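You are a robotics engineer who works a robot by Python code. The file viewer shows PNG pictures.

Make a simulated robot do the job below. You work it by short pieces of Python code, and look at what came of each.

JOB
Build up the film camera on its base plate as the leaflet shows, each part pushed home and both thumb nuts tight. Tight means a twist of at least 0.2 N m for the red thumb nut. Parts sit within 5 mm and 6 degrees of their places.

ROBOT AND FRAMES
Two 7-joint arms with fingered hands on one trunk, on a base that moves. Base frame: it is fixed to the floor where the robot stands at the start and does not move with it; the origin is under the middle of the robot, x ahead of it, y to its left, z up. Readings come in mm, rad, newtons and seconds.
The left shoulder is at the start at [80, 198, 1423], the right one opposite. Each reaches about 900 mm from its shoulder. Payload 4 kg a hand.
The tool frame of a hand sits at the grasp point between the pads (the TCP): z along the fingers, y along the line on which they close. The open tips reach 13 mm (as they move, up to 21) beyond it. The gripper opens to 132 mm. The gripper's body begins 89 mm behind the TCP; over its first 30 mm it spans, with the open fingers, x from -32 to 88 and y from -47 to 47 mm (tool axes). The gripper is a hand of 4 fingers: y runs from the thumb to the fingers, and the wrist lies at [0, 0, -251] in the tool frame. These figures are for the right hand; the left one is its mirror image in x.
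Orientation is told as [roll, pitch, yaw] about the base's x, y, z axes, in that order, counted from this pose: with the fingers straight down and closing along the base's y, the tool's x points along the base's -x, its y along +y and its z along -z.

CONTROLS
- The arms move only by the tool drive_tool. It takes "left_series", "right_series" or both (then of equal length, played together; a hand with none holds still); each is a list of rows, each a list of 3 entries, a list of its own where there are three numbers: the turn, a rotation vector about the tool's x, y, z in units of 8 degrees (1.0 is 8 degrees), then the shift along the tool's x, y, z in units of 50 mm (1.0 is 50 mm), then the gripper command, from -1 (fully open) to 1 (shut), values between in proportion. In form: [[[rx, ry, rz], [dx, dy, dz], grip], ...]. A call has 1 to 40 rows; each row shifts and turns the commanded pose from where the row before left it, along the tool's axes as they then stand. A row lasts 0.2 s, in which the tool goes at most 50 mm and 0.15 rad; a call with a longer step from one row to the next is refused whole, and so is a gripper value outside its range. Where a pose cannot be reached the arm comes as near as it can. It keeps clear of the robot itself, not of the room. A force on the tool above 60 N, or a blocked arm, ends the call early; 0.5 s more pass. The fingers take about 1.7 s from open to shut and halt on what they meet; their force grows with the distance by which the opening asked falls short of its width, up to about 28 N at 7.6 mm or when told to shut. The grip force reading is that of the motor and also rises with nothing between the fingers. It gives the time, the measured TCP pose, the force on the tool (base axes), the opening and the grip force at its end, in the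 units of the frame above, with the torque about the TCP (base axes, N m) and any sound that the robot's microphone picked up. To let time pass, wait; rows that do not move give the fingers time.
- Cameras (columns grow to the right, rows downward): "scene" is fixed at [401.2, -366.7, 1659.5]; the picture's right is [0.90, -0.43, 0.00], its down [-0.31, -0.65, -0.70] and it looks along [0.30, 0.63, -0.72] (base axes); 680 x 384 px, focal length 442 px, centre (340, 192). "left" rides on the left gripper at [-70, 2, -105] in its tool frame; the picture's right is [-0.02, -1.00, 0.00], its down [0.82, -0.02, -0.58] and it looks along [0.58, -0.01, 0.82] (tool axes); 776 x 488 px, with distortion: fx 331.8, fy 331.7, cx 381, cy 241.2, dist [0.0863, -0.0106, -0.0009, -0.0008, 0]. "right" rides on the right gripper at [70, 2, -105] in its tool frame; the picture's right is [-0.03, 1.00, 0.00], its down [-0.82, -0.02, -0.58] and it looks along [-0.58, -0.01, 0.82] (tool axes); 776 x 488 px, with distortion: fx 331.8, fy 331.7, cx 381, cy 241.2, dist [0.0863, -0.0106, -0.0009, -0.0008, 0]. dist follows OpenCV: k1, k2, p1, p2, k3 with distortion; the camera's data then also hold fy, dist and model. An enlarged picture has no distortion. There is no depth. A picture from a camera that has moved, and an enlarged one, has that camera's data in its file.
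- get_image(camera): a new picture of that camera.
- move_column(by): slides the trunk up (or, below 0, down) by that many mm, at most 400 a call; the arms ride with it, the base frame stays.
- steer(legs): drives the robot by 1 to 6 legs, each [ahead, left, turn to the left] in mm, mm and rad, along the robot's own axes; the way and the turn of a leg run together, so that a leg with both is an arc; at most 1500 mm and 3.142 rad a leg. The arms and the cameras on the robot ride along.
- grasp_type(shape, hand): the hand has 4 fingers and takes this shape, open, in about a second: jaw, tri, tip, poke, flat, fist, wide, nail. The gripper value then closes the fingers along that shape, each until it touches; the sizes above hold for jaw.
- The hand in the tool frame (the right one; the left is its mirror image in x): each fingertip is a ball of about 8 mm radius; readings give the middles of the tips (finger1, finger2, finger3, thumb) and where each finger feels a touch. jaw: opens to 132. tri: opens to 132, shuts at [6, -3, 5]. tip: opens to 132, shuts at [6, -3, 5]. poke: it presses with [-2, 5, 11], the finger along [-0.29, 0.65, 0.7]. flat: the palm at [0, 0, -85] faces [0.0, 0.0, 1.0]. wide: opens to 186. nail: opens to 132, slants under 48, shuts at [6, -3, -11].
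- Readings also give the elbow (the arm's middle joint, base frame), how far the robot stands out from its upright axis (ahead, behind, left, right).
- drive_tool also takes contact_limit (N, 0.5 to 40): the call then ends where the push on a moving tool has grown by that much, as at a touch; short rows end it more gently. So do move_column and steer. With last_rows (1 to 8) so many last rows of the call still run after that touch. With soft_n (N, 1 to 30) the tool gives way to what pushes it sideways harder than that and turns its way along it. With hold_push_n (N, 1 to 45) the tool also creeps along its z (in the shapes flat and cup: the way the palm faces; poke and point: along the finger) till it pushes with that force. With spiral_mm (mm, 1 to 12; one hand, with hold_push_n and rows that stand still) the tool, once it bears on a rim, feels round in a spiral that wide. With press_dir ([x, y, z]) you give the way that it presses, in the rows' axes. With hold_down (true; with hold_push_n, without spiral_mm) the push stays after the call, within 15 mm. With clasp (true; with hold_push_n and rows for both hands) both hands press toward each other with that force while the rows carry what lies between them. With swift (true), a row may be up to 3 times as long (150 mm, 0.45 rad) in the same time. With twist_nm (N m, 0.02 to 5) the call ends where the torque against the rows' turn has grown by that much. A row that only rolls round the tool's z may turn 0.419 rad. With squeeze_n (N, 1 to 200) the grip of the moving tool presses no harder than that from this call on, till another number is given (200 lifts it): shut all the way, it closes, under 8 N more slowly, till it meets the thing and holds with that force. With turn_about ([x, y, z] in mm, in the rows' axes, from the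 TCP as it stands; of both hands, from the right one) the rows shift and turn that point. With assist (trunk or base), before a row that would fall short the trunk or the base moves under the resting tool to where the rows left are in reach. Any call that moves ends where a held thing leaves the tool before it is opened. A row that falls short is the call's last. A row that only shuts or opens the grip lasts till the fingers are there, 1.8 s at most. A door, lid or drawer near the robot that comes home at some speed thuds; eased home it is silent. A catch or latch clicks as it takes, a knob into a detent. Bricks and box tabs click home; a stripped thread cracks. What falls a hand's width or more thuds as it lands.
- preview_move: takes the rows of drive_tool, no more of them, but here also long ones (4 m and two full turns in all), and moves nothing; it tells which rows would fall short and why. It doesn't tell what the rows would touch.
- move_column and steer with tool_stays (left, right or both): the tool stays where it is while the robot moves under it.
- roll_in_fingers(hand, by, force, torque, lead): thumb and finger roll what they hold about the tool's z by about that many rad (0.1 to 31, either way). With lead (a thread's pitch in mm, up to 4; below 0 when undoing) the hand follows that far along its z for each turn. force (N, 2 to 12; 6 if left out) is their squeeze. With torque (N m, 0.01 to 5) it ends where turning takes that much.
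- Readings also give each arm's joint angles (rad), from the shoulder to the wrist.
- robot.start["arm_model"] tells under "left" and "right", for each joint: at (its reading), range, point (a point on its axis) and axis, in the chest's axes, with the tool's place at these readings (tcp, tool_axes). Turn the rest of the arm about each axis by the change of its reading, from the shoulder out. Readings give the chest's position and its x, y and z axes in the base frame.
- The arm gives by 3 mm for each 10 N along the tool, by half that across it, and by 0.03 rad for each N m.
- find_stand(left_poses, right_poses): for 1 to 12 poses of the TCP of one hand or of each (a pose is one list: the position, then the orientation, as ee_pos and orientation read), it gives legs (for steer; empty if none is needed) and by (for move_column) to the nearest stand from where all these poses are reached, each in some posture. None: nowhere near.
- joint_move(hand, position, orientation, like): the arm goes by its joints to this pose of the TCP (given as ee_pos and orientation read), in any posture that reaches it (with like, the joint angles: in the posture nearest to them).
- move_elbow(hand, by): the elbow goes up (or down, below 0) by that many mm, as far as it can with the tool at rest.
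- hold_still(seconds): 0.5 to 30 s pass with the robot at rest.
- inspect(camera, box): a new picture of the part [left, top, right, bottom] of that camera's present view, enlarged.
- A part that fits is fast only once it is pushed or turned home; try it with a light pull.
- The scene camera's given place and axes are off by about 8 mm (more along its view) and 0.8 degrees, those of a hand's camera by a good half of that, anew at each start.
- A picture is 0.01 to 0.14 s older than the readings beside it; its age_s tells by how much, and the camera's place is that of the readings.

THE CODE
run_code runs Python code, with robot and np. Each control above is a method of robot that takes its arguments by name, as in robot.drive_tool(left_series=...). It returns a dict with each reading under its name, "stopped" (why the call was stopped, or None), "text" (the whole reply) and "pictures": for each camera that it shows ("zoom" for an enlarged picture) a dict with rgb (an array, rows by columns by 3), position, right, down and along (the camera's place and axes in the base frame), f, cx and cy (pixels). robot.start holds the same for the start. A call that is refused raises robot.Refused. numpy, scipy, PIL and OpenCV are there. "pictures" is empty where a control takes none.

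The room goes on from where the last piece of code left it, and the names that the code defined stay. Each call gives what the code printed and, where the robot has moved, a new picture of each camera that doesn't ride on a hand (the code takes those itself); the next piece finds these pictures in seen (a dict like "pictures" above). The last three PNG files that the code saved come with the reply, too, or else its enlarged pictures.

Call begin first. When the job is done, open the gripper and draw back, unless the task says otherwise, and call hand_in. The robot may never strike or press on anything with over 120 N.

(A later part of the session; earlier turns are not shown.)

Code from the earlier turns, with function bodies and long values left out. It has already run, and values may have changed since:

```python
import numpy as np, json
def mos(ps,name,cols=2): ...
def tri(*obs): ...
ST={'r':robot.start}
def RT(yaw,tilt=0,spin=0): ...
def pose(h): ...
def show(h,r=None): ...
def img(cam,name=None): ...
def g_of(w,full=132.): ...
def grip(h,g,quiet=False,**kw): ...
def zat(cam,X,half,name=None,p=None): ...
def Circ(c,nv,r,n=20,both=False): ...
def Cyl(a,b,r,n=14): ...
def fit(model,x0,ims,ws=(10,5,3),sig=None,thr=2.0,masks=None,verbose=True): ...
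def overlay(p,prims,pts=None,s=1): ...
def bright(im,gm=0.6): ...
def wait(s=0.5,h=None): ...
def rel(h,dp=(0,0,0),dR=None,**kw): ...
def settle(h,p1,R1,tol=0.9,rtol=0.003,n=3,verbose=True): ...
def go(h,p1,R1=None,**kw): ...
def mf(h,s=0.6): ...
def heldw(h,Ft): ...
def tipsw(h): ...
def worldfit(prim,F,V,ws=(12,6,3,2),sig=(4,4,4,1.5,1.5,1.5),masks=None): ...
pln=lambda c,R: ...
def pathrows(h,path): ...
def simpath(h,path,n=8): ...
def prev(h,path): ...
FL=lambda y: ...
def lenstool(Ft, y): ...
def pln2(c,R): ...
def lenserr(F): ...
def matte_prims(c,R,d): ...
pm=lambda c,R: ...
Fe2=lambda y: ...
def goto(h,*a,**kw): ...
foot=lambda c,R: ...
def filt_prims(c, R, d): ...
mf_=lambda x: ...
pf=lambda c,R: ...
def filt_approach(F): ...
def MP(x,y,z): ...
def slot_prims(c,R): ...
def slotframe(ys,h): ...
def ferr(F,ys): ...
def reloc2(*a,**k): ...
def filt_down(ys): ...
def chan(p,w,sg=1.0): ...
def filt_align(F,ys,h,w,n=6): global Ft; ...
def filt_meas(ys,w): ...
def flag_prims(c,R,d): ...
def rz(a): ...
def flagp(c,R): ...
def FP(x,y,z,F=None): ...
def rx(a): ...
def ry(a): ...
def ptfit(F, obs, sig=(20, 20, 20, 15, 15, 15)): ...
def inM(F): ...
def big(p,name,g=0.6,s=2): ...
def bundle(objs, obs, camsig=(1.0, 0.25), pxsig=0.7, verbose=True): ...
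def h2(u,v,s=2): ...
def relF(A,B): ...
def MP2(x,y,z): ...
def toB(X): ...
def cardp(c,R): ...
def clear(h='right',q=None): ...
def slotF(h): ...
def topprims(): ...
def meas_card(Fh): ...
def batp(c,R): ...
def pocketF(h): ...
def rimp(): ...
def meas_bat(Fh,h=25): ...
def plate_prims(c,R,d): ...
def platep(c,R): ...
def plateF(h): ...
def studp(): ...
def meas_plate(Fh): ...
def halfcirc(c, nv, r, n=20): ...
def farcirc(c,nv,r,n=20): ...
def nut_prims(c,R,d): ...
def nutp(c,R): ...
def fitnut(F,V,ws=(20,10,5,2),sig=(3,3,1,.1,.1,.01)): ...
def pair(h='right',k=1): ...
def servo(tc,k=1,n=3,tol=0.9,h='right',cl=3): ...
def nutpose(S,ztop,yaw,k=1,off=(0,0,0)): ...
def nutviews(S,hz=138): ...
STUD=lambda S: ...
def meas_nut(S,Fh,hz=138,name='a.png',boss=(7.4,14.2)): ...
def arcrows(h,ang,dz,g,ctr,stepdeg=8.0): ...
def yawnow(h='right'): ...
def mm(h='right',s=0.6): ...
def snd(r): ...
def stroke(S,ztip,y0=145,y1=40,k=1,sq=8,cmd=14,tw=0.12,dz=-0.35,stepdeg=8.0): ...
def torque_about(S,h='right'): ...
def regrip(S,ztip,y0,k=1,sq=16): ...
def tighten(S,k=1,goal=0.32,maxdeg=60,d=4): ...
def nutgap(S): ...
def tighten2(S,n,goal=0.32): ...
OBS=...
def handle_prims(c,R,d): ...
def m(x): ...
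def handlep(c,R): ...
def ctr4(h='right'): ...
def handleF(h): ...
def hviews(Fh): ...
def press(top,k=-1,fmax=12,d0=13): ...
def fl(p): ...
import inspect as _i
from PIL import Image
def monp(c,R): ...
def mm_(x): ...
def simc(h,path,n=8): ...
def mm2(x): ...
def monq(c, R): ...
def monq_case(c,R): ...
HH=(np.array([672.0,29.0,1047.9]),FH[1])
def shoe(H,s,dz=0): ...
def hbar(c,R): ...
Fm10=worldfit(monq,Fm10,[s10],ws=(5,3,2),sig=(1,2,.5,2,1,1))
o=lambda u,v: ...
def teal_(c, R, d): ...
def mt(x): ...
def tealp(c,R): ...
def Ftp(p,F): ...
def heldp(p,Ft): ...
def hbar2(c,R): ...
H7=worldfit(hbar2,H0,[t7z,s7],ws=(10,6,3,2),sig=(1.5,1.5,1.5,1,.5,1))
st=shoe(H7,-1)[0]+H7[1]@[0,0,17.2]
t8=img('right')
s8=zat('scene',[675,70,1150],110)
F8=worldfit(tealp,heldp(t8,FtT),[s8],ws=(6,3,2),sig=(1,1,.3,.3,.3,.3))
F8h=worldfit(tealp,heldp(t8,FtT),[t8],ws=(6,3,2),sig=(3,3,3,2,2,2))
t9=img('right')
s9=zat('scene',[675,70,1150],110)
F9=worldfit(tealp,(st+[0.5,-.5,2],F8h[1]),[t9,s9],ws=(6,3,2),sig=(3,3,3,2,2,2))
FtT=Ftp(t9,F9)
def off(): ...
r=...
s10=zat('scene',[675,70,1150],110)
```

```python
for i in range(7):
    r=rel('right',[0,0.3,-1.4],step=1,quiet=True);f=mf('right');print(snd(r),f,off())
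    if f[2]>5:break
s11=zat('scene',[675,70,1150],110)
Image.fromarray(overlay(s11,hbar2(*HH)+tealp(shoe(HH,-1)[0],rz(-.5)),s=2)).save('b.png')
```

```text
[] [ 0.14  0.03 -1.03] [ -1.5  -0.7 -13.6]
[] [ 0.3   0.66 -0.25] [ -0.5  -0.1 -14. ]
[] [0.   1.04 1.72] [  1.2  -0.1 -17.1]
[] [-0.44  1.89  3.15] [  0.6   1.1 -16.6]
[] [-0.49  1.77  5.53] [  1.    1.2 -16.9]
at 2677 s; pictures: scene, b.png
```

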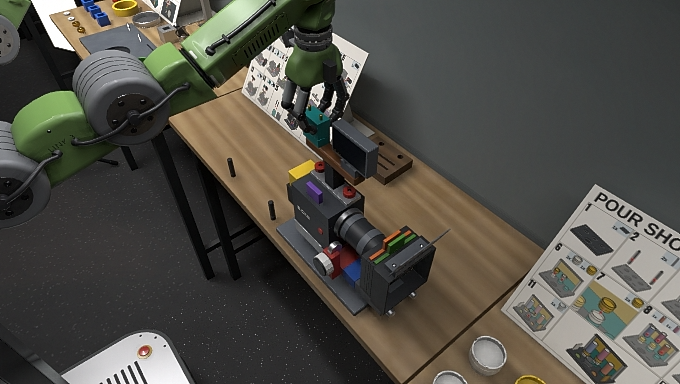

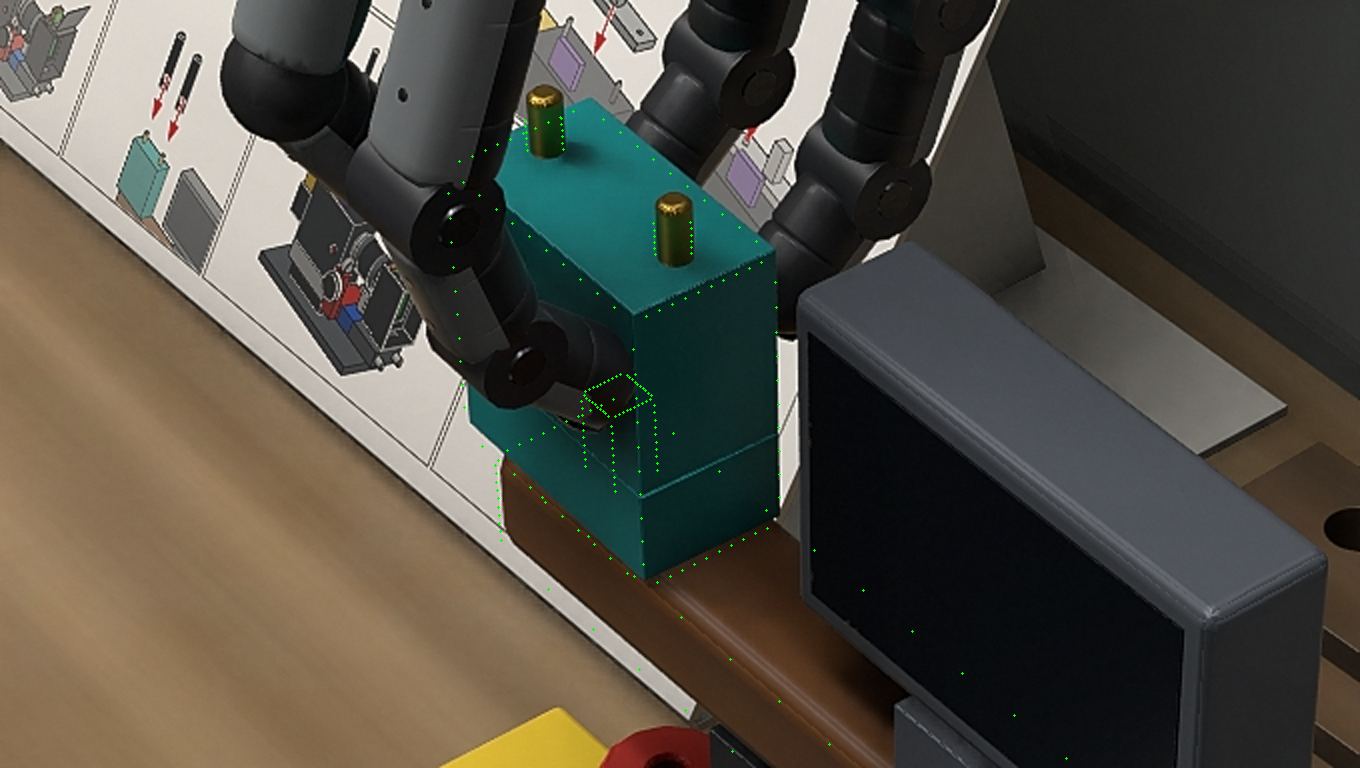

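```python
rel('right',[0,0,2.5],step=1,quiet=True);print(mf('right'))
grip('right',g_of(48),squeeze_n=200,quiet=True);wait(.5)
rel('right',[0,0,50],step=6,quiet=True,contact_limit=4);wait(.5)
OBS['teal']=([657,55,1120],[687,112,1192])
s12=zat('scene',[675,50,1150],110)
Image.fromarray(overlay(s12,hbar2(*HH)+tealp(shoe(HH,-1)[0],rz(-.5)),s=2)).save('b.png')
show('right')
path=[([600,420,1200],RT(-20,45,180)),([590,200,1135],RT(-50,55,180))]
simc('left',path);prev('left',path)
```

```text
[-0.12  1.76  3.44]
R t 2686.0 p [ 670.8   80.2 1221.1] z[-0.005, 0.022, -1.0] y[1.0, -0.016, -0.005] F [ 0.4 -0.1 -0.9] M [0.02 0.01 0.01] op 48.8 gf 0.1 q [0.05 0.65 1.16 0.22 1.98 2.74 1.93] el [ 378.   90. 1374.] 
  sim [ 600.  420. 1200.] [-0.06 -0.4   1.13  1.66  0.86 -1.99 -1.1 ] el [ 200.  496. 1178.] err 0.000 teal 414
  sim [ 590.  200. 1135.] [-0.4  -0.23  0.8   1.56  0.83 -1.48 -1.56] el [ 202.  467. 1148.] err 0.000 bat 263
  sim [ 600.  420. 1200.] [-0.06 -0.4   1.13  1.66  0.86 -1.99 -1.1 ] el [ 200.  496. 1178.] err 0.000
  sim [ 590.  200. 1135.] [-0.4  -0.23  0.8   1.56  0.83 -1.48 -1.56] el [ 202.  467. 1148.] err 0.000
10 every row is in reach
at 2686 s; pictures: scene, b.png
```

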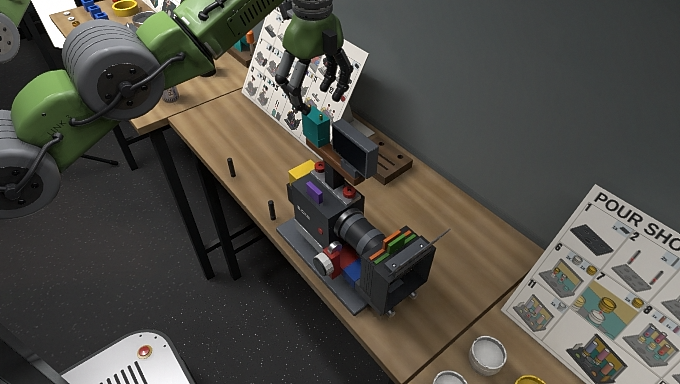

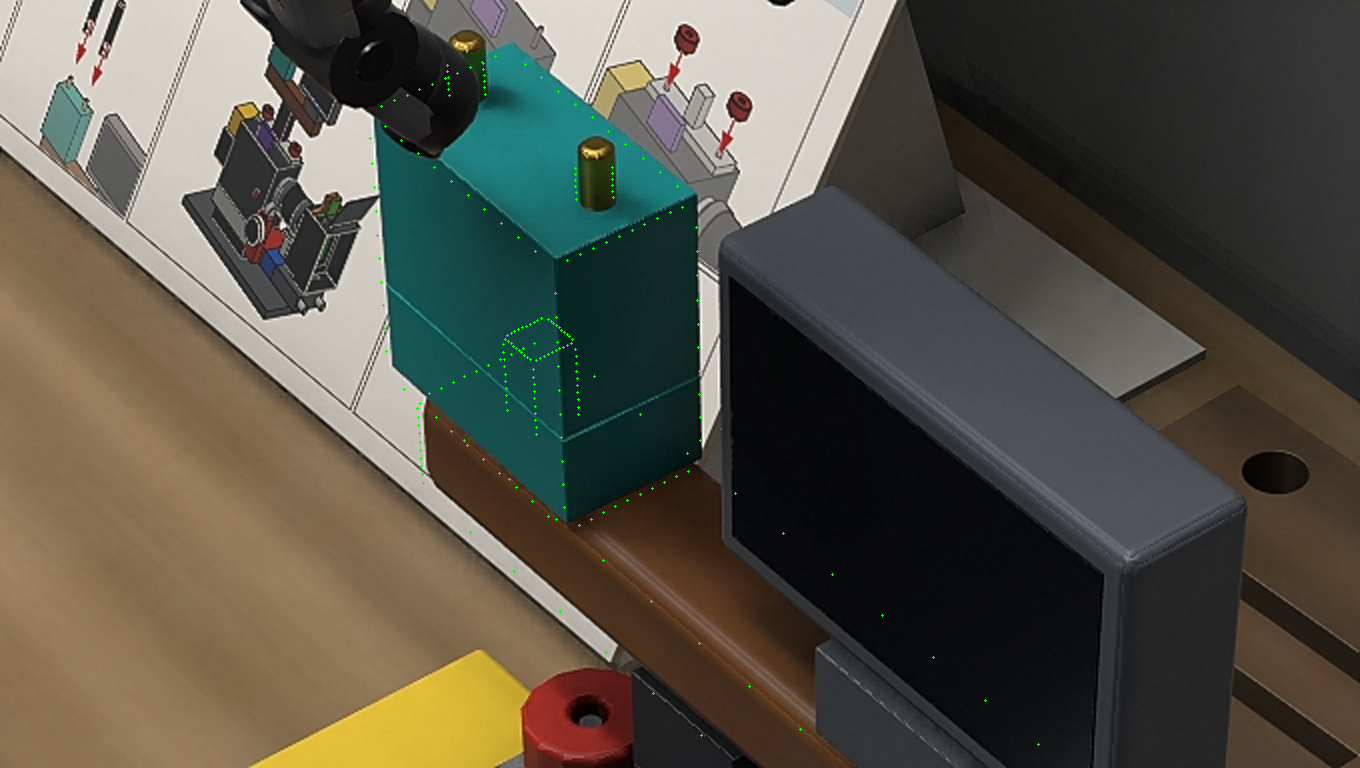

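```python
goto('left',[600,420,1200],RT(-20,45,180),quiet=True)
goto('left',[575,160,1124],RT(-38,55,180),quiet=True,step=30);wait(.8)
l1=img('left');show('left')
za=zat('left',[672,84,1135],50,p=l1);zb=zat('left',[672,-26,1135],50,p=l1);zc=zat('left',[672,29,1060],50,p=l1)
mos([l1,bright(za['rgb']),bright(zb['rgb']),bright(zc['rgb'])],'o.png');print(l1['position'])
```

```text
L t 2692.1 p [ 574.   158.3 1127.2] z[0.649, -0.501, -0.573] y[-0.612, -0.791, -0.001] F [-0.3 -0.7  0.7] M [ 0.04 -0.01 -0.02] op 131.3 gf 0.1 q [-0.65 -0.26  0.86  1.54  0.4  -1.39 -1.18] el [ 190.  453. 1140.] 
[ 473.09  228.84 1130.26]
at 2692 s; pictures: scene, o.png
```

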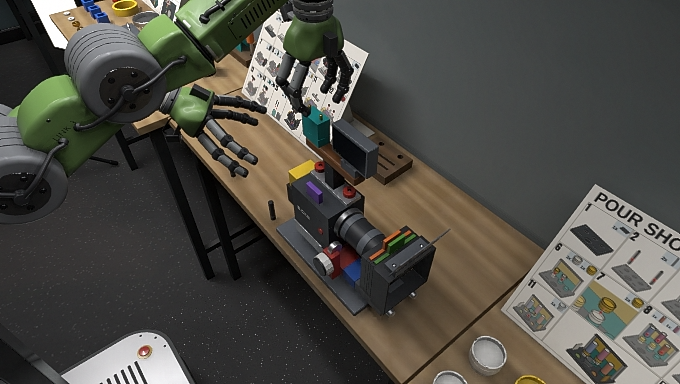

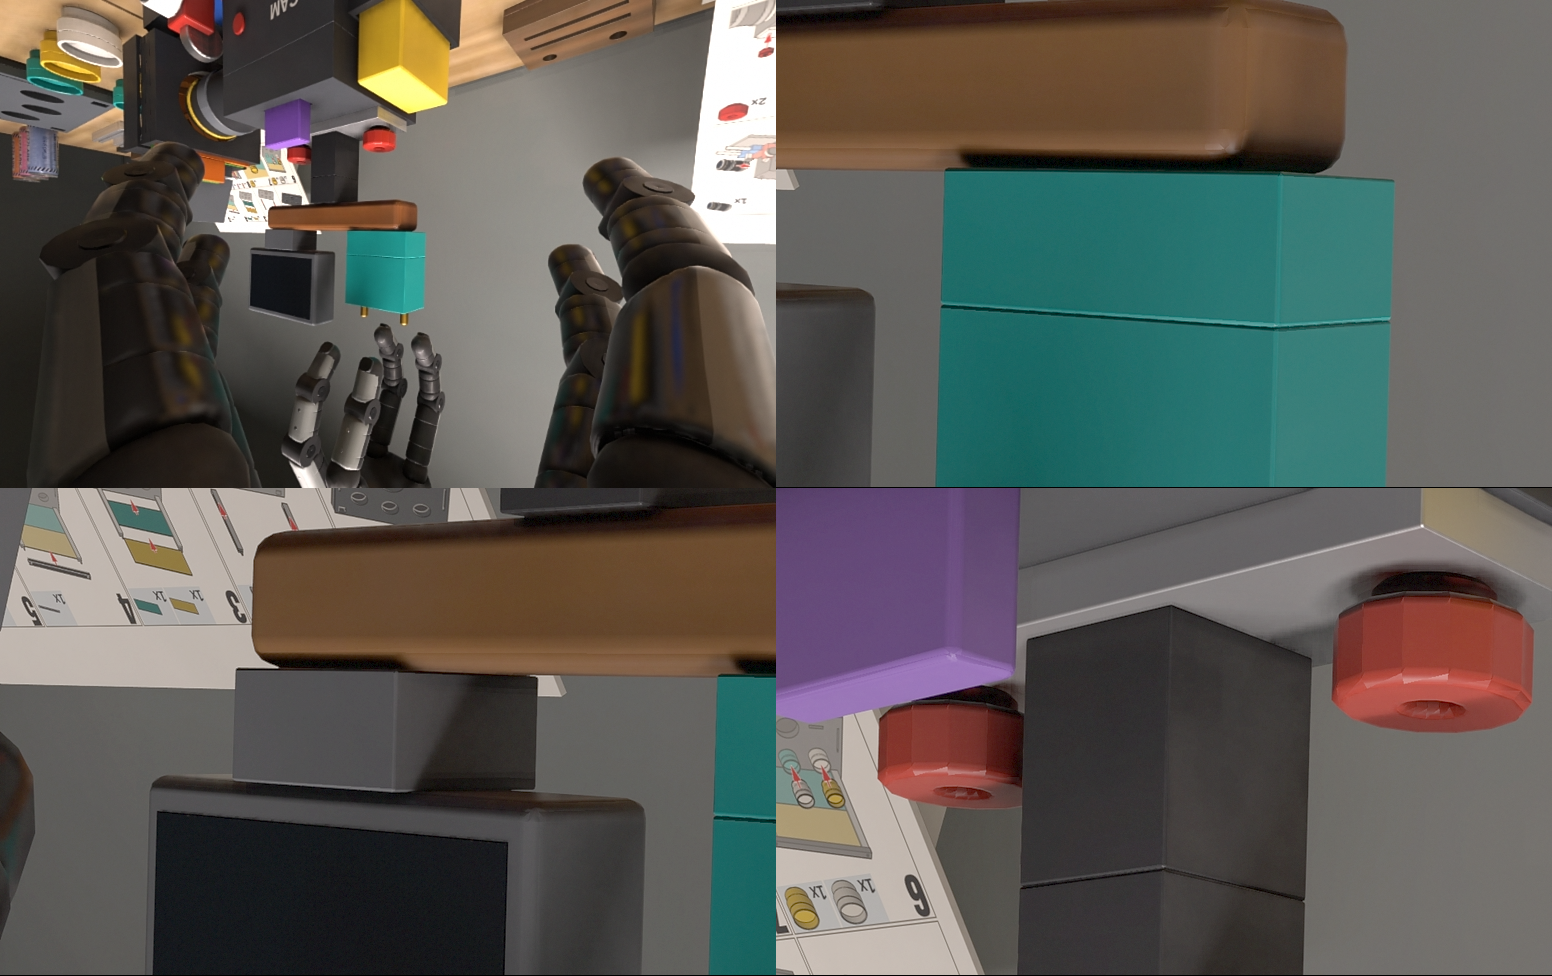

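```python
t13=img('right');t13z=zat('right',[672,84,1180],55,p=t13);lz=zat('left',[672,84,1160],70,p=l1)
FT2=worldfit(tealp,(shoe(HH,-1)[0]+[0,0,1.5],rz(-.5)),[t13z,s12],ws=(10,6,3,2),sig=(3,3,3,1,1,1));print(FT2)
FT2l=worldfit(tealp,FT2,[lz],ws=(14,8,4,2),sig=(2,2,3,1,1,1))
mos([overlay(t13z,tealp(*FT2)),overlay(s12,tealp(*FT2)),overlay(lz,tealp(*FT2l))],'o.png')
goto('left',[600,420,1200],RT(-20,45,180),quiet=True)
goto('left',[590,690,1250],RT(0,35,170),quiet=True)
path=[([650,200,1215],RT(-90)),([615,230,1130],RT(-90)),([600,200,1000],RT(-90)),([599,155,911],RT(-90))]
simc('right',path);prev('right',path)
```

```text
fit [ 0.5  -0.24  0.13  0.09  0.03 -0.66] sd [0.1  0.12 0.06 0.13 0.1  0.07] n 185 inl 166
(array([ 672.45,   83.74, 1124.78]), array([[ 1.  ,  0.02,  0.  ],
       [-0.02,  1.  , -0.  ],
       [-0.  ,  0.  ,  1.  ]]))
fit [ 0.17 -0.25  0.98 -0.35  0.12  0.35] sd [0.24 0.17 0.06 0.16 0.25 0.17] n 80 inl 69
  sim [ 650.  200. 1215.] [-0.18  0.6   1.25  0.21  1.89  2.82  2.06] el [ 367.  149. 1358.] err 0.001 monitor 205
  sim [ 615.  230. 1130.] [-0.25  0.28  1.22  0.53  1.96  2.74  2.21] el [ 334.  159. 1280.] err 0.000 teal 171
  sim [ 600.  200. 1000.] [-0.2   0.13  0.88  0.87  2.23  2.41  2.42] el [ 304.  141. 1192.] err 0.000 teal 65
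  sim [599. 155. 911.] [-0.11  0.15  0.65  0.9   2.43  2.1   2.53] el [ 293.  123. 1160.] err 0.001 teal 17
  sim [ 650.  200. 1215.] [-0.18  0.6   1.25  0.21  1.89  2.82  2.06] el [ 367.  149. 1358.] err 0.001
  sim [ 615.  230. 1130.] [-0.25  0.28  1.22  0.53  1.96  2.74  2.21] el [ 334.  159. 1280.] err 0.000
  sim [ 600.  200. 1000.] [-0.2   0.13  0.88  0.87  2.23  2.41  2.42] el [ 304.  141. 1192.] err 0.000
  sim [599. 155. 911.] [-0.11  0.15  0.65  0.9   2.43  2.1   2.53] el [ 293.  123. 1160.] err 0.001
10 every row is in reach
at 2697 s; pictures: scene, o.png
```

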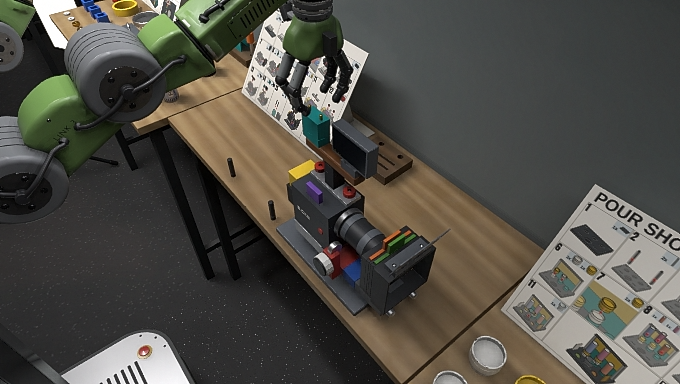

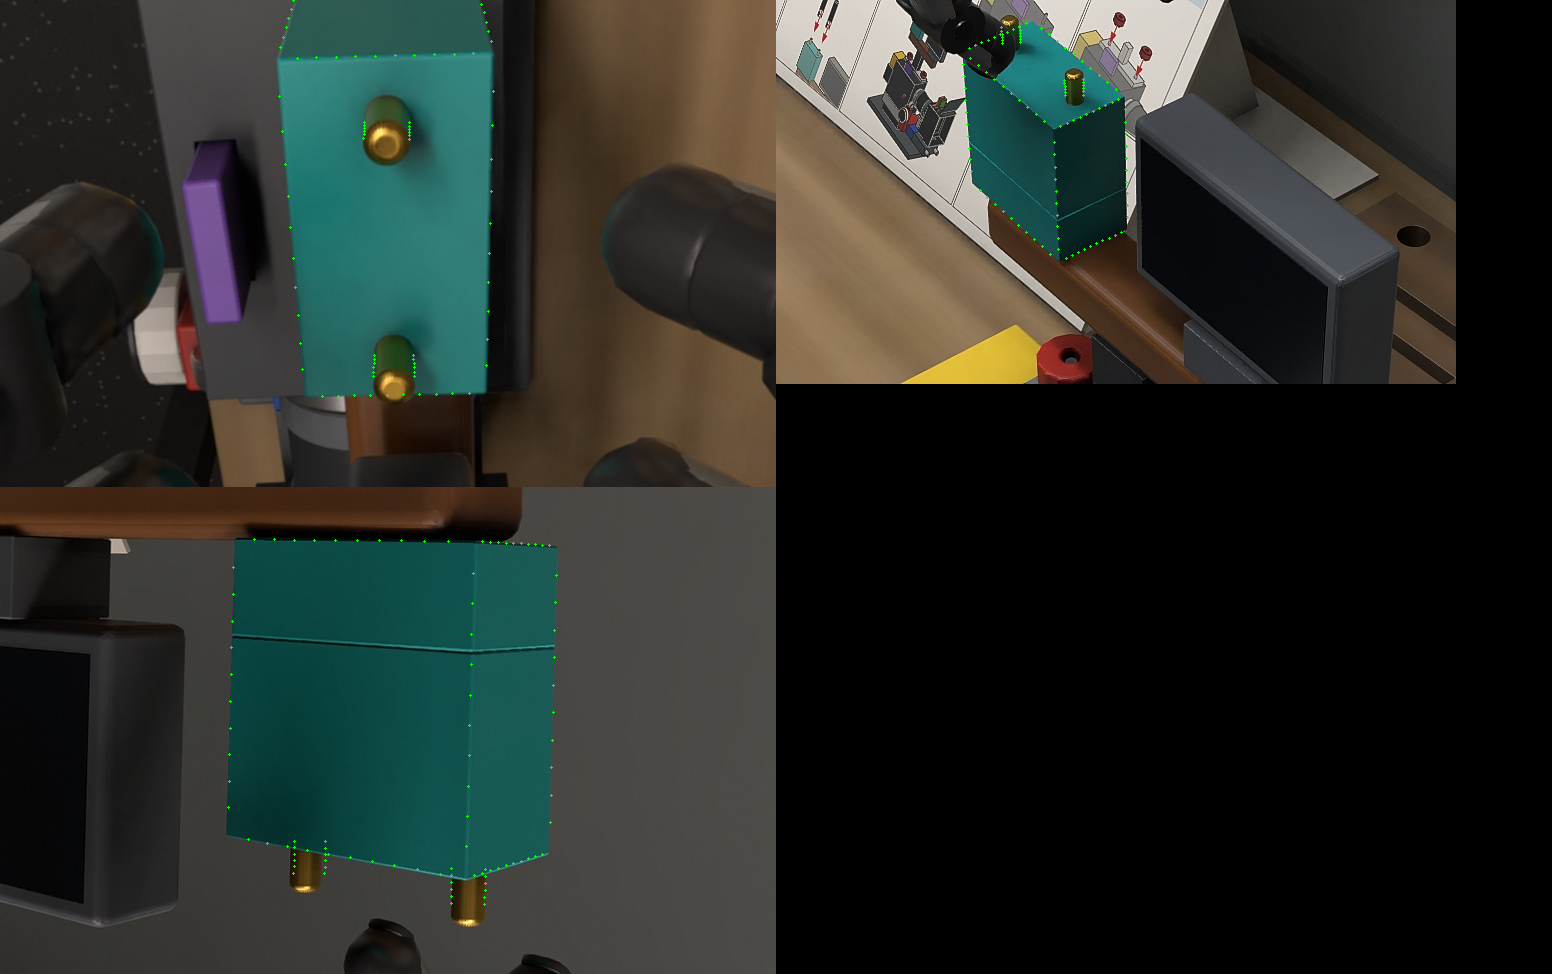

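```python
A0=zat('scene',[597,365,890],45)
path=[([650,220,1215],RT(-90)),([640,340,1120],RT(-70)),([645,350,975],RT(-60))]
simc('right',path)
for p,R in path[:2]: goto('right',p,R,quiet=True,g=g_of(36))
go('right',*path[2],step=30);wait(.6)
a1=img('right');A1=zat('right',[597,365,895],45,p=a1)
Rg=RT(-60);pt=np.array([597,365,965])-Rg[:,0]*18
go('right',pt,Rg,step=15);wait(.6)
a2=img('right');A2=zat('right',[597,365,895],45,p=a2)
mos([A0,bright(A1['rgb']),bright(A2['rgb']),a2],'o.png')
```

```text
sim [ 650.  220. 1215.] [-0.22  0.62  1.21  0.22  1.88  2.82  2.1 ] el [ 369.  159. 1358.] err 0.000 monitor 205
  sim [ 640.  340. 1120.] [-0.43  0.62  0.8   0.52  2.12  2.54  2.2 ] el [ 370.  217. 1292.] err 0.000 teal 208
  sim [645. 350. 975.] [-0.44  0.67  0.38  0.61  2.45  2.05  2.37] el [ 367.  220. 1233.] err 0.000 bat 165
R t 2703.0 p [644.6 348.1 975.3] z[0.005, 0.004, -1.0] y[0.863, 0.505, 0.006] F [ 0.2  0.5 -0.4] M [ 0.01 -0.03 -0.03] op 35.2 gf 0.0 q [-0.44  0.62  0.53  0.49  2.48  2.    2.39] el [ 364.  214. 1243.] 
R t 2706.2 p [605.4 348.8 965.1] z[0.002, 0.002, -1.0] y[0.865, 0.502, 0.003] F [ 0.3 -0.5 -0.1] M [ 0.02 -0.03  0.03] op 35.2 gf 0.1 q [-0.47  0.39  0.69  0.6   2.44  2.07  2.38] el [ 326.  206. 1221.]
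at 2707 s; pictures: scene, o.png
```

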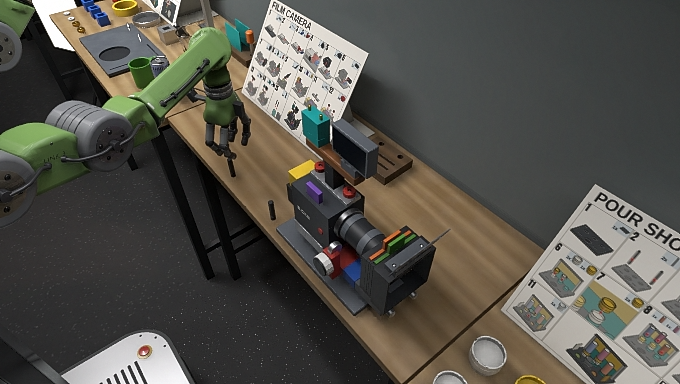

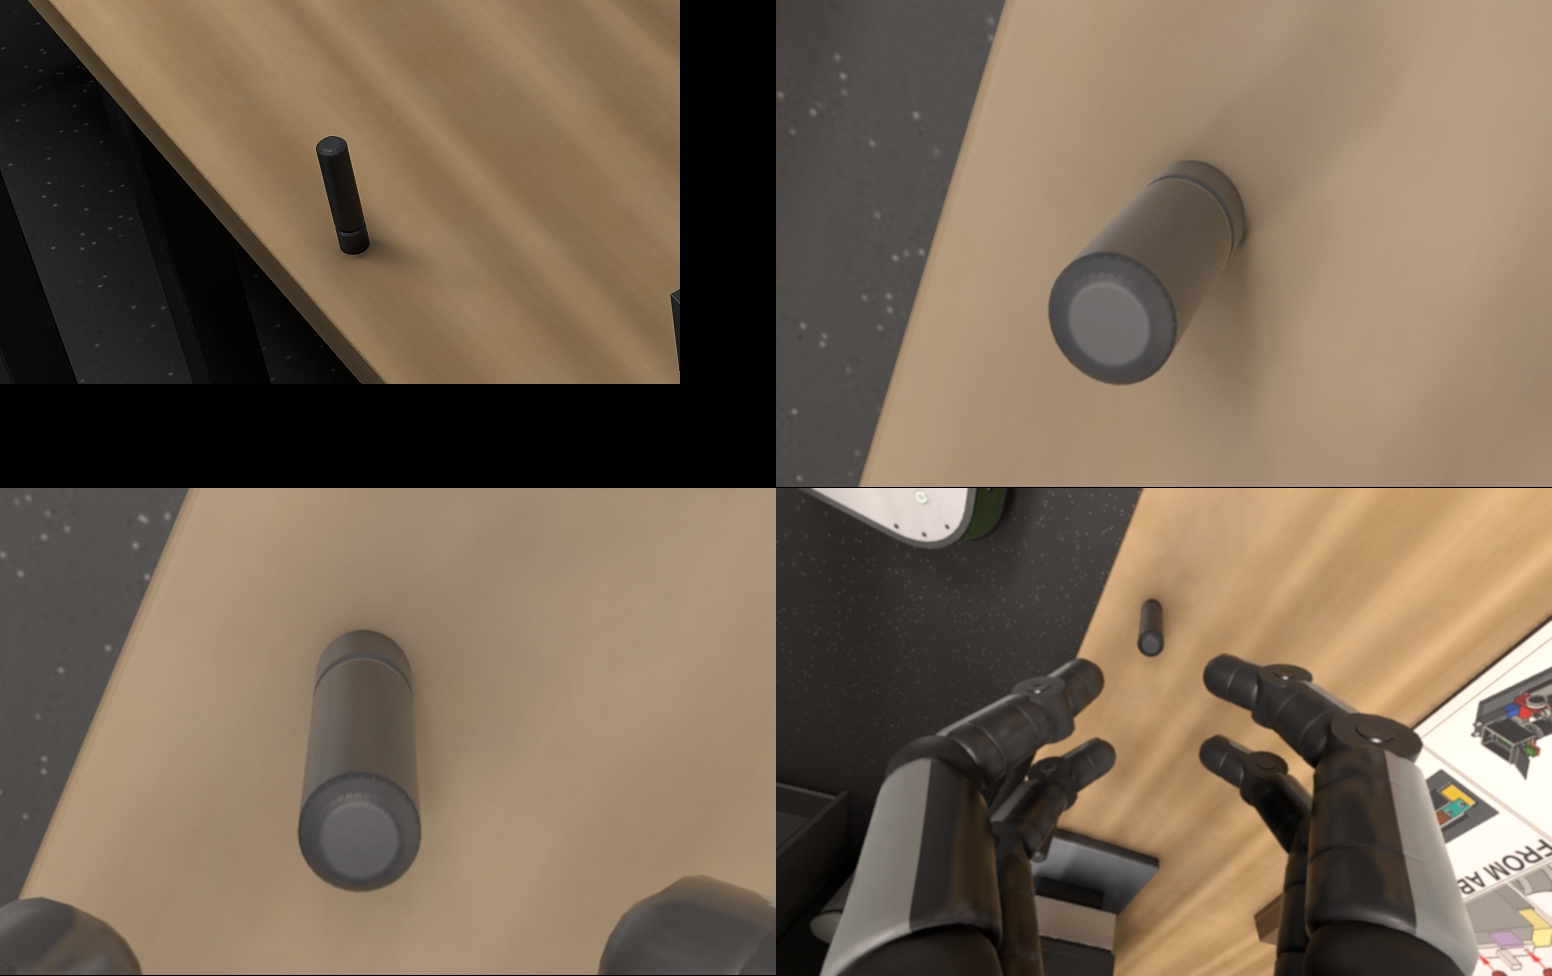

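```python
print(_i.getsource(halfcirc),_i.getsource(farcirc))
print(tri((A1,(1109-776,323)),(A2,(359,839-488))),tri((A0,(331,144)),(A2,(359,839-488))))
def ant_(c,R,r,h):
    z=R[:,2]
    return [Cyl(c+z*3,c+z*(h-4),r,n=16),halfcirc(c+z*0.3,z,r) if False else Circ(c+z*(h-2),z,r)]
def ma(x): return ant_(np.array([x[0],x[1],861.]),np.eye(3),x[2],x[3])
c0=tri((A1,(1109-776,323)),(A2,(359,839-488)))[0]
x=fit(ma,[c0[0],c0[1],6.3,c0[2]-861],[A1,A2,A0],ws=(10,5,2),sig=(3,3,1,3))
mos([overlay(p,ma(x)) for p in (A0,A1,A2)],'o.png')
```

```text
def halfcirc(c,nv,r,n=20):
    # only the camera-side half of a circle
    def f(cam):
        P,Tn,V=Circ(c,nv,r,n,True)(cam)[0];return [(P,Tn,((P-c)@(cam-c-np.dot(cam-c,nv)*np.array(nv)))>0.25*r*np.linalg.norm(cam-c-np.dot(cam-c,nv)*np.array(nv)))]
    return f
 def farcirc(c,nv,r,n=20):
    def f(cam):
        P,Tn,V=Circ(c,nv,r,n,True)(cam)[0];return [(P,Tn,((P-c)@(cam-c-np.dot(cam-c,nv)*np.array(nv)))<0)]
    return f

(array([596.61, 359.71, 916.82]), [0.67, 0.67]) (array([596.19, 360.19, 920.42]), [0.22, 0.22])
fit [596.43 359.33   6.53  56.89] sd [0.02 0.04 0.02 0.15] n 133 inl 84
at 2707 s; pictures: o.png
```

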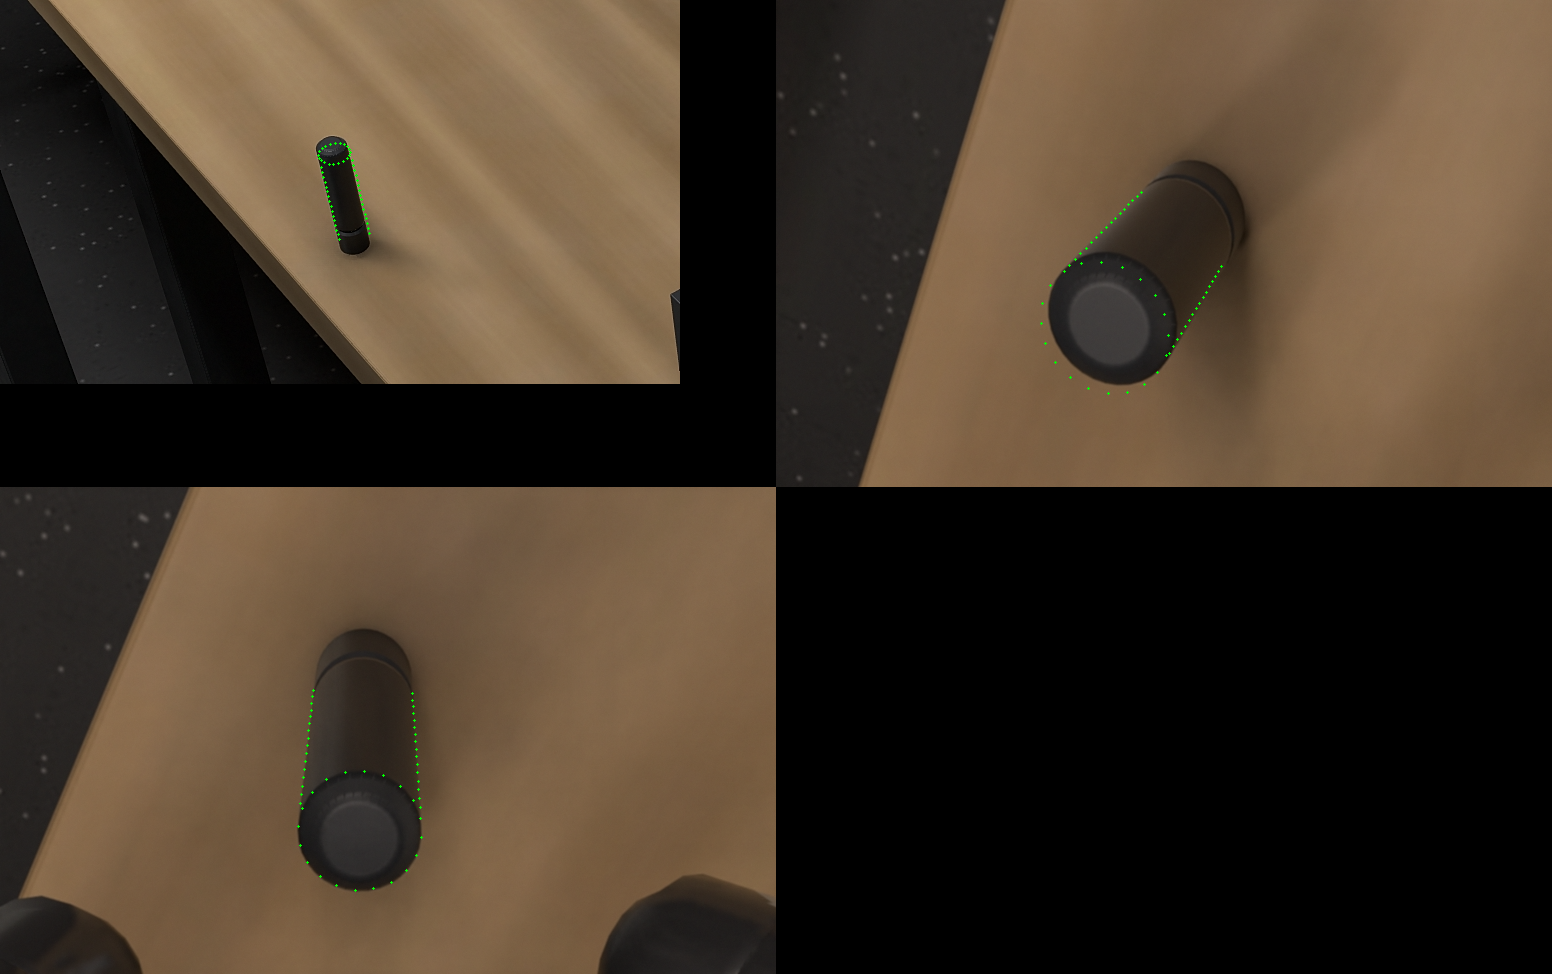

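```python
AH=58.3
def antp(c,R):
    z=R[:,2]
    return [Cyl(c+z*2,c+z*(AH-4),6.5,n=16),farcirc(c+z*(AH-2),z,6.3),halfcirc(c+z*0.5,z,6.4)]
FA=(np.array([596.3,360.1,861.]),np.eye(3))
pt=FA[0]-Rg[:,0]*18
go('right',[pt[0],pt[1],940],Rg,step=8,g=g_of(30))
r=goto('right',[pt[0],pt[1],909],Rg,step=3,contact_limit=2.5,quiet=True);print(r['stopped'])
settle('right',[pt[0],pt[1],909],Rg);wait(.6)
def lookA(F,sig=(3,3,.3,.05,.05,.01),half=45,ws=(12,6,3,2)):
    p=img('right');z=zat('right',F[0]+F[1][:,2]*28,half,p=p)
    G=worldfit(antp,F,[z],ws=ws,sig=sig);Ft=Ftp(z,G)
    tp=np.array(ST['r']['right_fingertips']);zz=Ft[1][:,2];s=(5-Ft[0][2])/zz[2]
    print('bottom in tool',Ft[0].round(1),'axis',zz.round(3),'at tips',(Ft[0]+s*zz).round(1),'grip height',round(s,1),'pairs',((tp[0]+tp[3])/2).round(1),((tp[1]+tp[2])/2).round(1))
    return G,Ft,z
G,Ft,z=lookA(FA)
sA=zat('scene',FA[0]+[0,0,40],45)
mos([bright(overlay(z,antp(*G),tipsw('right'))),overlay(sA,antp(*G),tipsw('right'))],'o.png')
```

```text
R t 2709.3 p [603.9 344.7 938.5] z[0.002, 0.0, -1.0] y[0.865, 0.502, 0.002] F [ 0.6 -0.4 -0.3] M [ 0.01 -0.01 -0.02] op 29.7 gf 0.0 q [-0.46  0.4   0.61  0.61  2.48  1.99  2.42] el [ 329.  205. 1212.] 
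None
R t 2713.5 p [604.4 344.1 909.3] z[0.002, 0.0, -1.0] y[0.865, 0.502, 0.002] F [-0.3  0.6  0.5] M [-0.   -0.01  0.01] op 29.7 gf 0.0 q [-0.46  0.45  0.51  0.6   2.54  1.88  2.48] el [ 332.  207. 1204.] 
fit [ 1.45  0.48  0.18  0.01  0.01 -0.  ] sd [0.06 0.11 0.2  0.05 0.04 0.01] n 46 inl 42
bottom in tool [17.6  2.4 48.1] axis [-0.  0. -1.] at tips [17.5  2.5  5. ] grip height 43.1 pairs [18.6 -0.1  4.6] [-18.4  -0.2   5.3]
at 2714 s; pictures: scene, o.png
```

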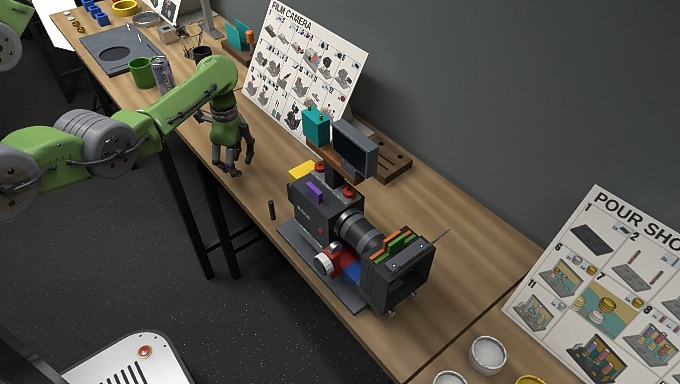

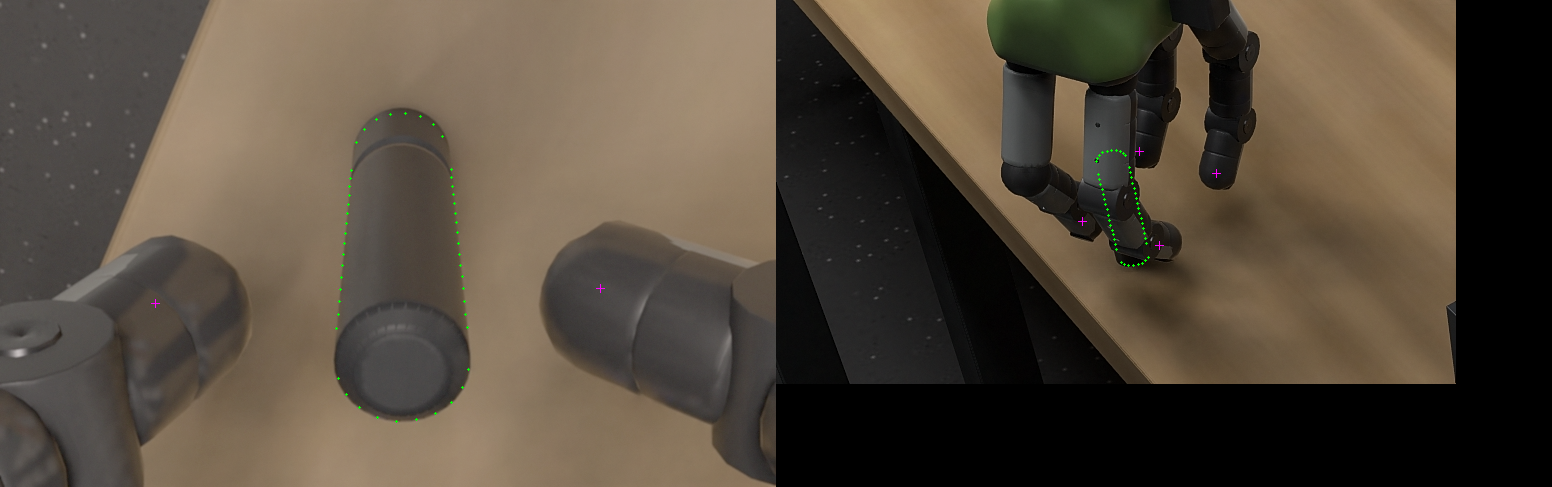

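```python
grip('right',g_of(21),quiet=True);wait(.5)
G,Ft,z0=lookA(G)
r=grip('right',g_of(0),squeeze_n=4);print(r.get('right_touch'));print(mf('right'),np.array(ST['r']['right_fingertips']))
G,Ft,z=lookA(G,sig=(2,2,.3,3,3,.01),ws=(8,4,2))
mos([bright(overlay(z0,[])),bright(overlay(z,antp(*G)))],'o.png')
```

```text
fit [-0.04  0.01  0.01  0.    0.01  0.  ] sd [0.07 0.12 0.2  0.05 0.04 0.01] n 45 inl 39
bottom in tool [17.6  2.5 48.1] axis [-0.  0. -1.] at tips [17.5  2.6  5. ] grip height 43.1 pairs [17.5  0.   5.2] [-18.8   0.5   4.8]
R t 2716.6 p [604.3 344.2 909.2] z[0.002, 0.0, -1.0] y[0.865, 0.502, 0.002] F [-0.6 -0.4  0. ] M [ 0.02  0.01 -0.02] op 7.4 gf 2.0 q [-0.46  0.45  0.51  0.59  2.54  1.88  2.48] el [ 332.  207. 1204.] 
[[18.0, 5.8, 5.6], None, None, [18.9, -6.9, 4.8]]
[-0.14  0.34 -0.02] [[ 18.2  11.2   4.7]
 [-18.5   6.7   5. ]
 [-17.6  -4.9   5.7]
 [ 18.  -14.1   4.7]]
fit [-0.71 -0.12  0.    0.15 -0.23 -0.  ] sd [0.08 0.1  0.28 0.14 0.13 0.01] n 30 inl 20
bottom in tool [17.8  1.8 48.1] axis [-0. -0. -1.] at tips [17.7  1.7  5. ] grip height 43.1 pairs [18.1 -1.5  4.7] [-18.    0.9   5.4]
at 2717 s; pictures: scene, o.png
```

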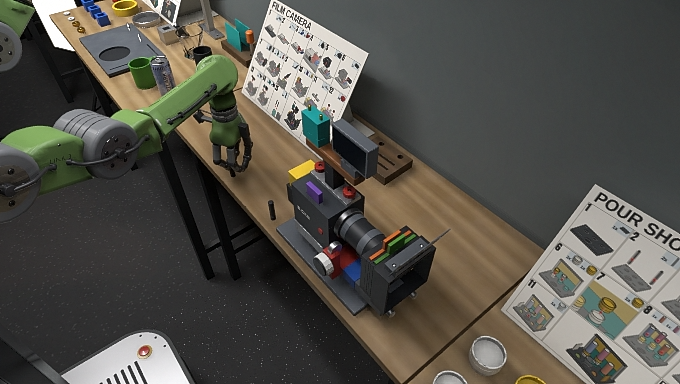

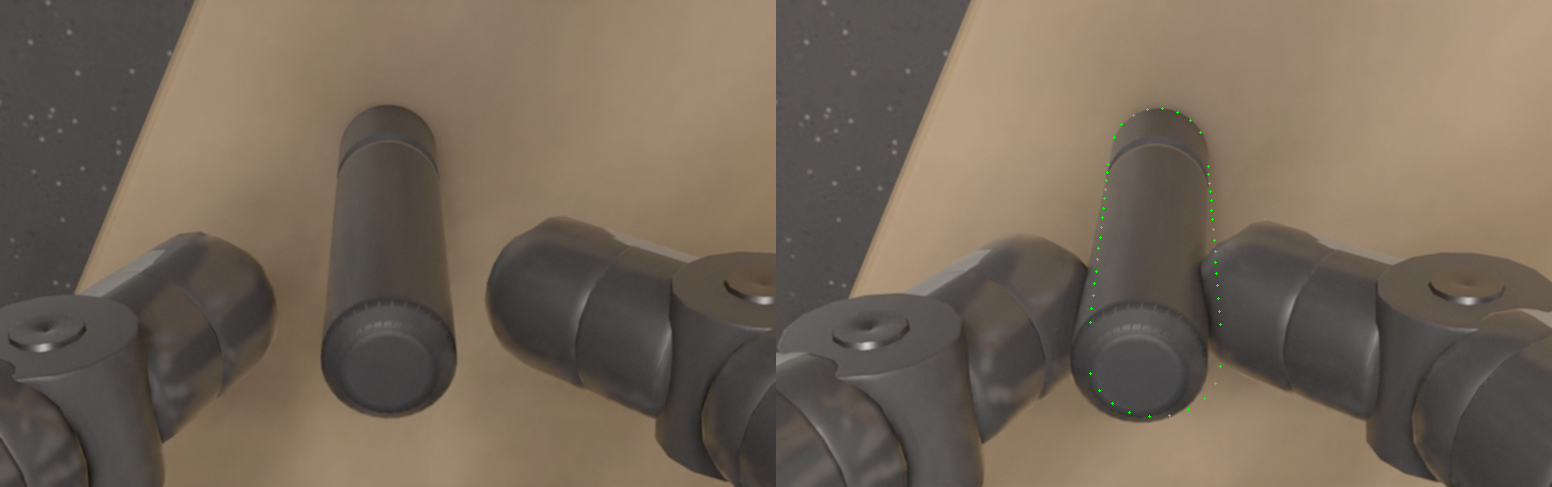

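```python
r=grip('right',1,squeeze_n=7);print(r.get('right_touch'))
rel('right',[0,0,5],step=1.5,quiet=True);print(mf('right'),ST['r'].get('right_touch'),np.array(ST['r']['right_fingertips']))
G0=heldw('right',(Ft[0]+[0,-1,0],Ft[1]))
G,Ft,z=lookA(G0,sig=(2,2,1,3,3,.01),ws=(20,12,6,3))
mos([bright(overlay(z,[])),bright(overlay(z,antp(*G)))],'o.png')
```

```text
R t 2717.9 p [604.4 344.1 909.3] z[0.002, 0.0, -1.0] y[0.865, 0.502, 0.002] F [-1.1  0.1  0.5] M [0.01 0.02 0.01] op 7.3 gf 6.9 q [-0.46  0.45  0.51  0.6   2.54  1.88  2.48] el [ 332.  207. 1204.] 
[[18.6, 5.1, 5.0], None, None, [19.0, -6.8, 4.8]]
[-0.15  0.03  0.07] [[18.6, 5.7, 4.9], None, None, [19.3, -7.0, 3.9]] [[ 18.2  11.2   4.7]
 [-18.5   6.7   5. ]
 [-17.6  -4.    4.8]
 [ 17.9 -12.8   5.3]]
fit [-1.1   0.73 -0.07  1.88 -1.28  0.  ] sd [0.08 0.13 0.45 0.19 0.1  0.01] n 49 inl 39
bottom in tool [19.   0.2 48.2] axis [-0.02 -0.04 -1.  ] at tips [18.2 -1.5  5. ] grip height 43.2 pairs [18.  -0.8  5. ] [-18.    1.4   4.9]
at 2720 s; pictures: scene, o.png
```

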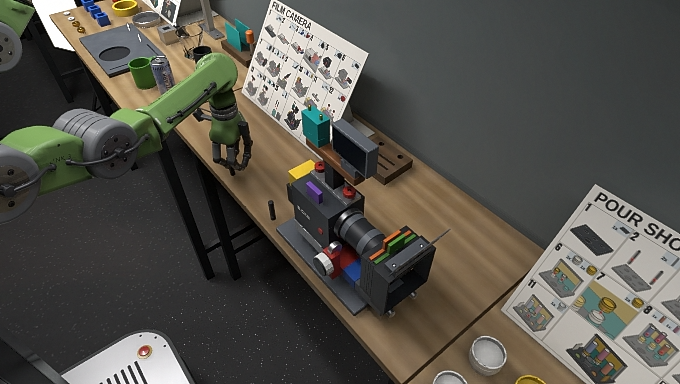

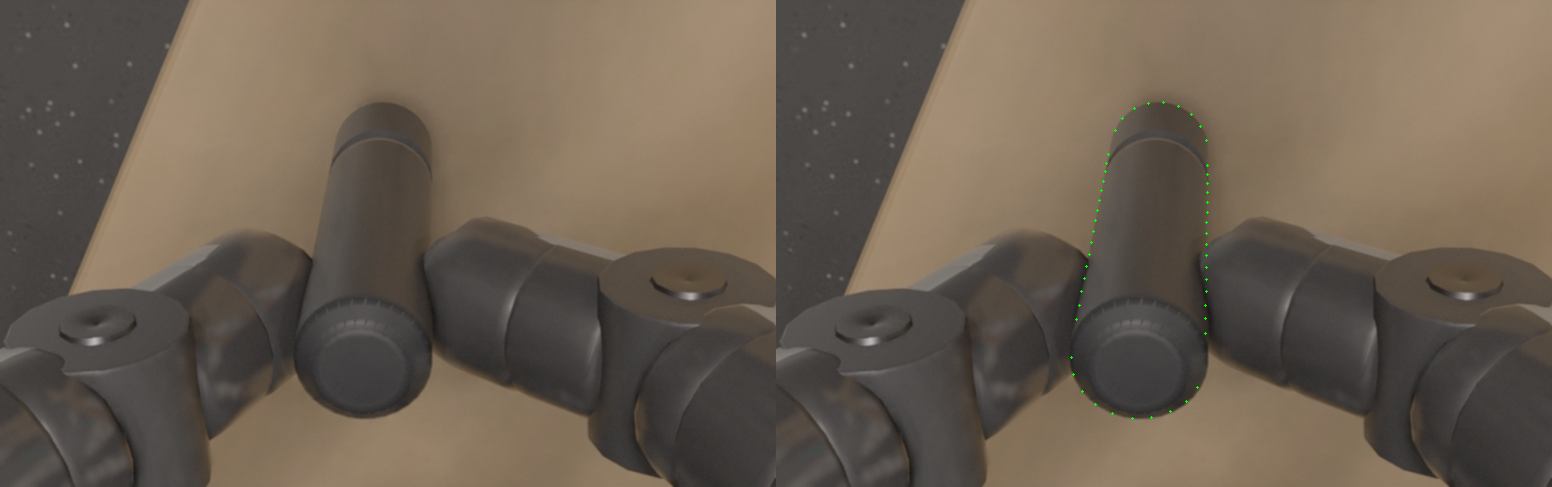

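```python
FtA=Ft
wait(3)
G,Ft,z1=lookA(heldw('right',FtA),sig=(2,2,2,3,3,.01),ws=(12,6,3))
rel('right',[45,-20,6],step=6,quiet=True);wait(2)
G,Ft,z=lookA(heldw('right',FtA),sig=(2,2,2,3,3,.01),ws=(12,6,3));print(ST['r'].get('right_touch'))
mos([bright(overlay(z1,[])),bright(overlay(z,antp(*G)))],'o.png')
```

```text
fit [-0.   -0.05 -0.23  0.05  0.03  0.  ] sd [0.08 0.13 0.48 0.2  0.11 0.01] n 50 inl 39
bottom in tool [18.9  0.2 48.4] axis [-0.02 -0.04 -1.  ] at tips [18.1 -1.5  5. ] grip height 43.4 pairs [18.  -0.8  5. ] [-18.    1.4   4.9]
fit [-0.33 -0.66  0.73 -0.3   0.07 -0.  ] sd [0.08 0.12 0.46 0.19 0.1  0.01] n 50 inl 40
bottom in tool [18.6 -0.4 47.4] axis [-0.01 -0.04 -1.  ] at tips [17.9 -1.9  5. ] grip height 42.5 pairs [18.  -0.8  5. ] [-18.    1.4   4.9]
[[19.4, 4.8, 4.5], None, None, [19.2, -7.2, 4.5]]
at 2727 s; pictures: scene, o.png
```

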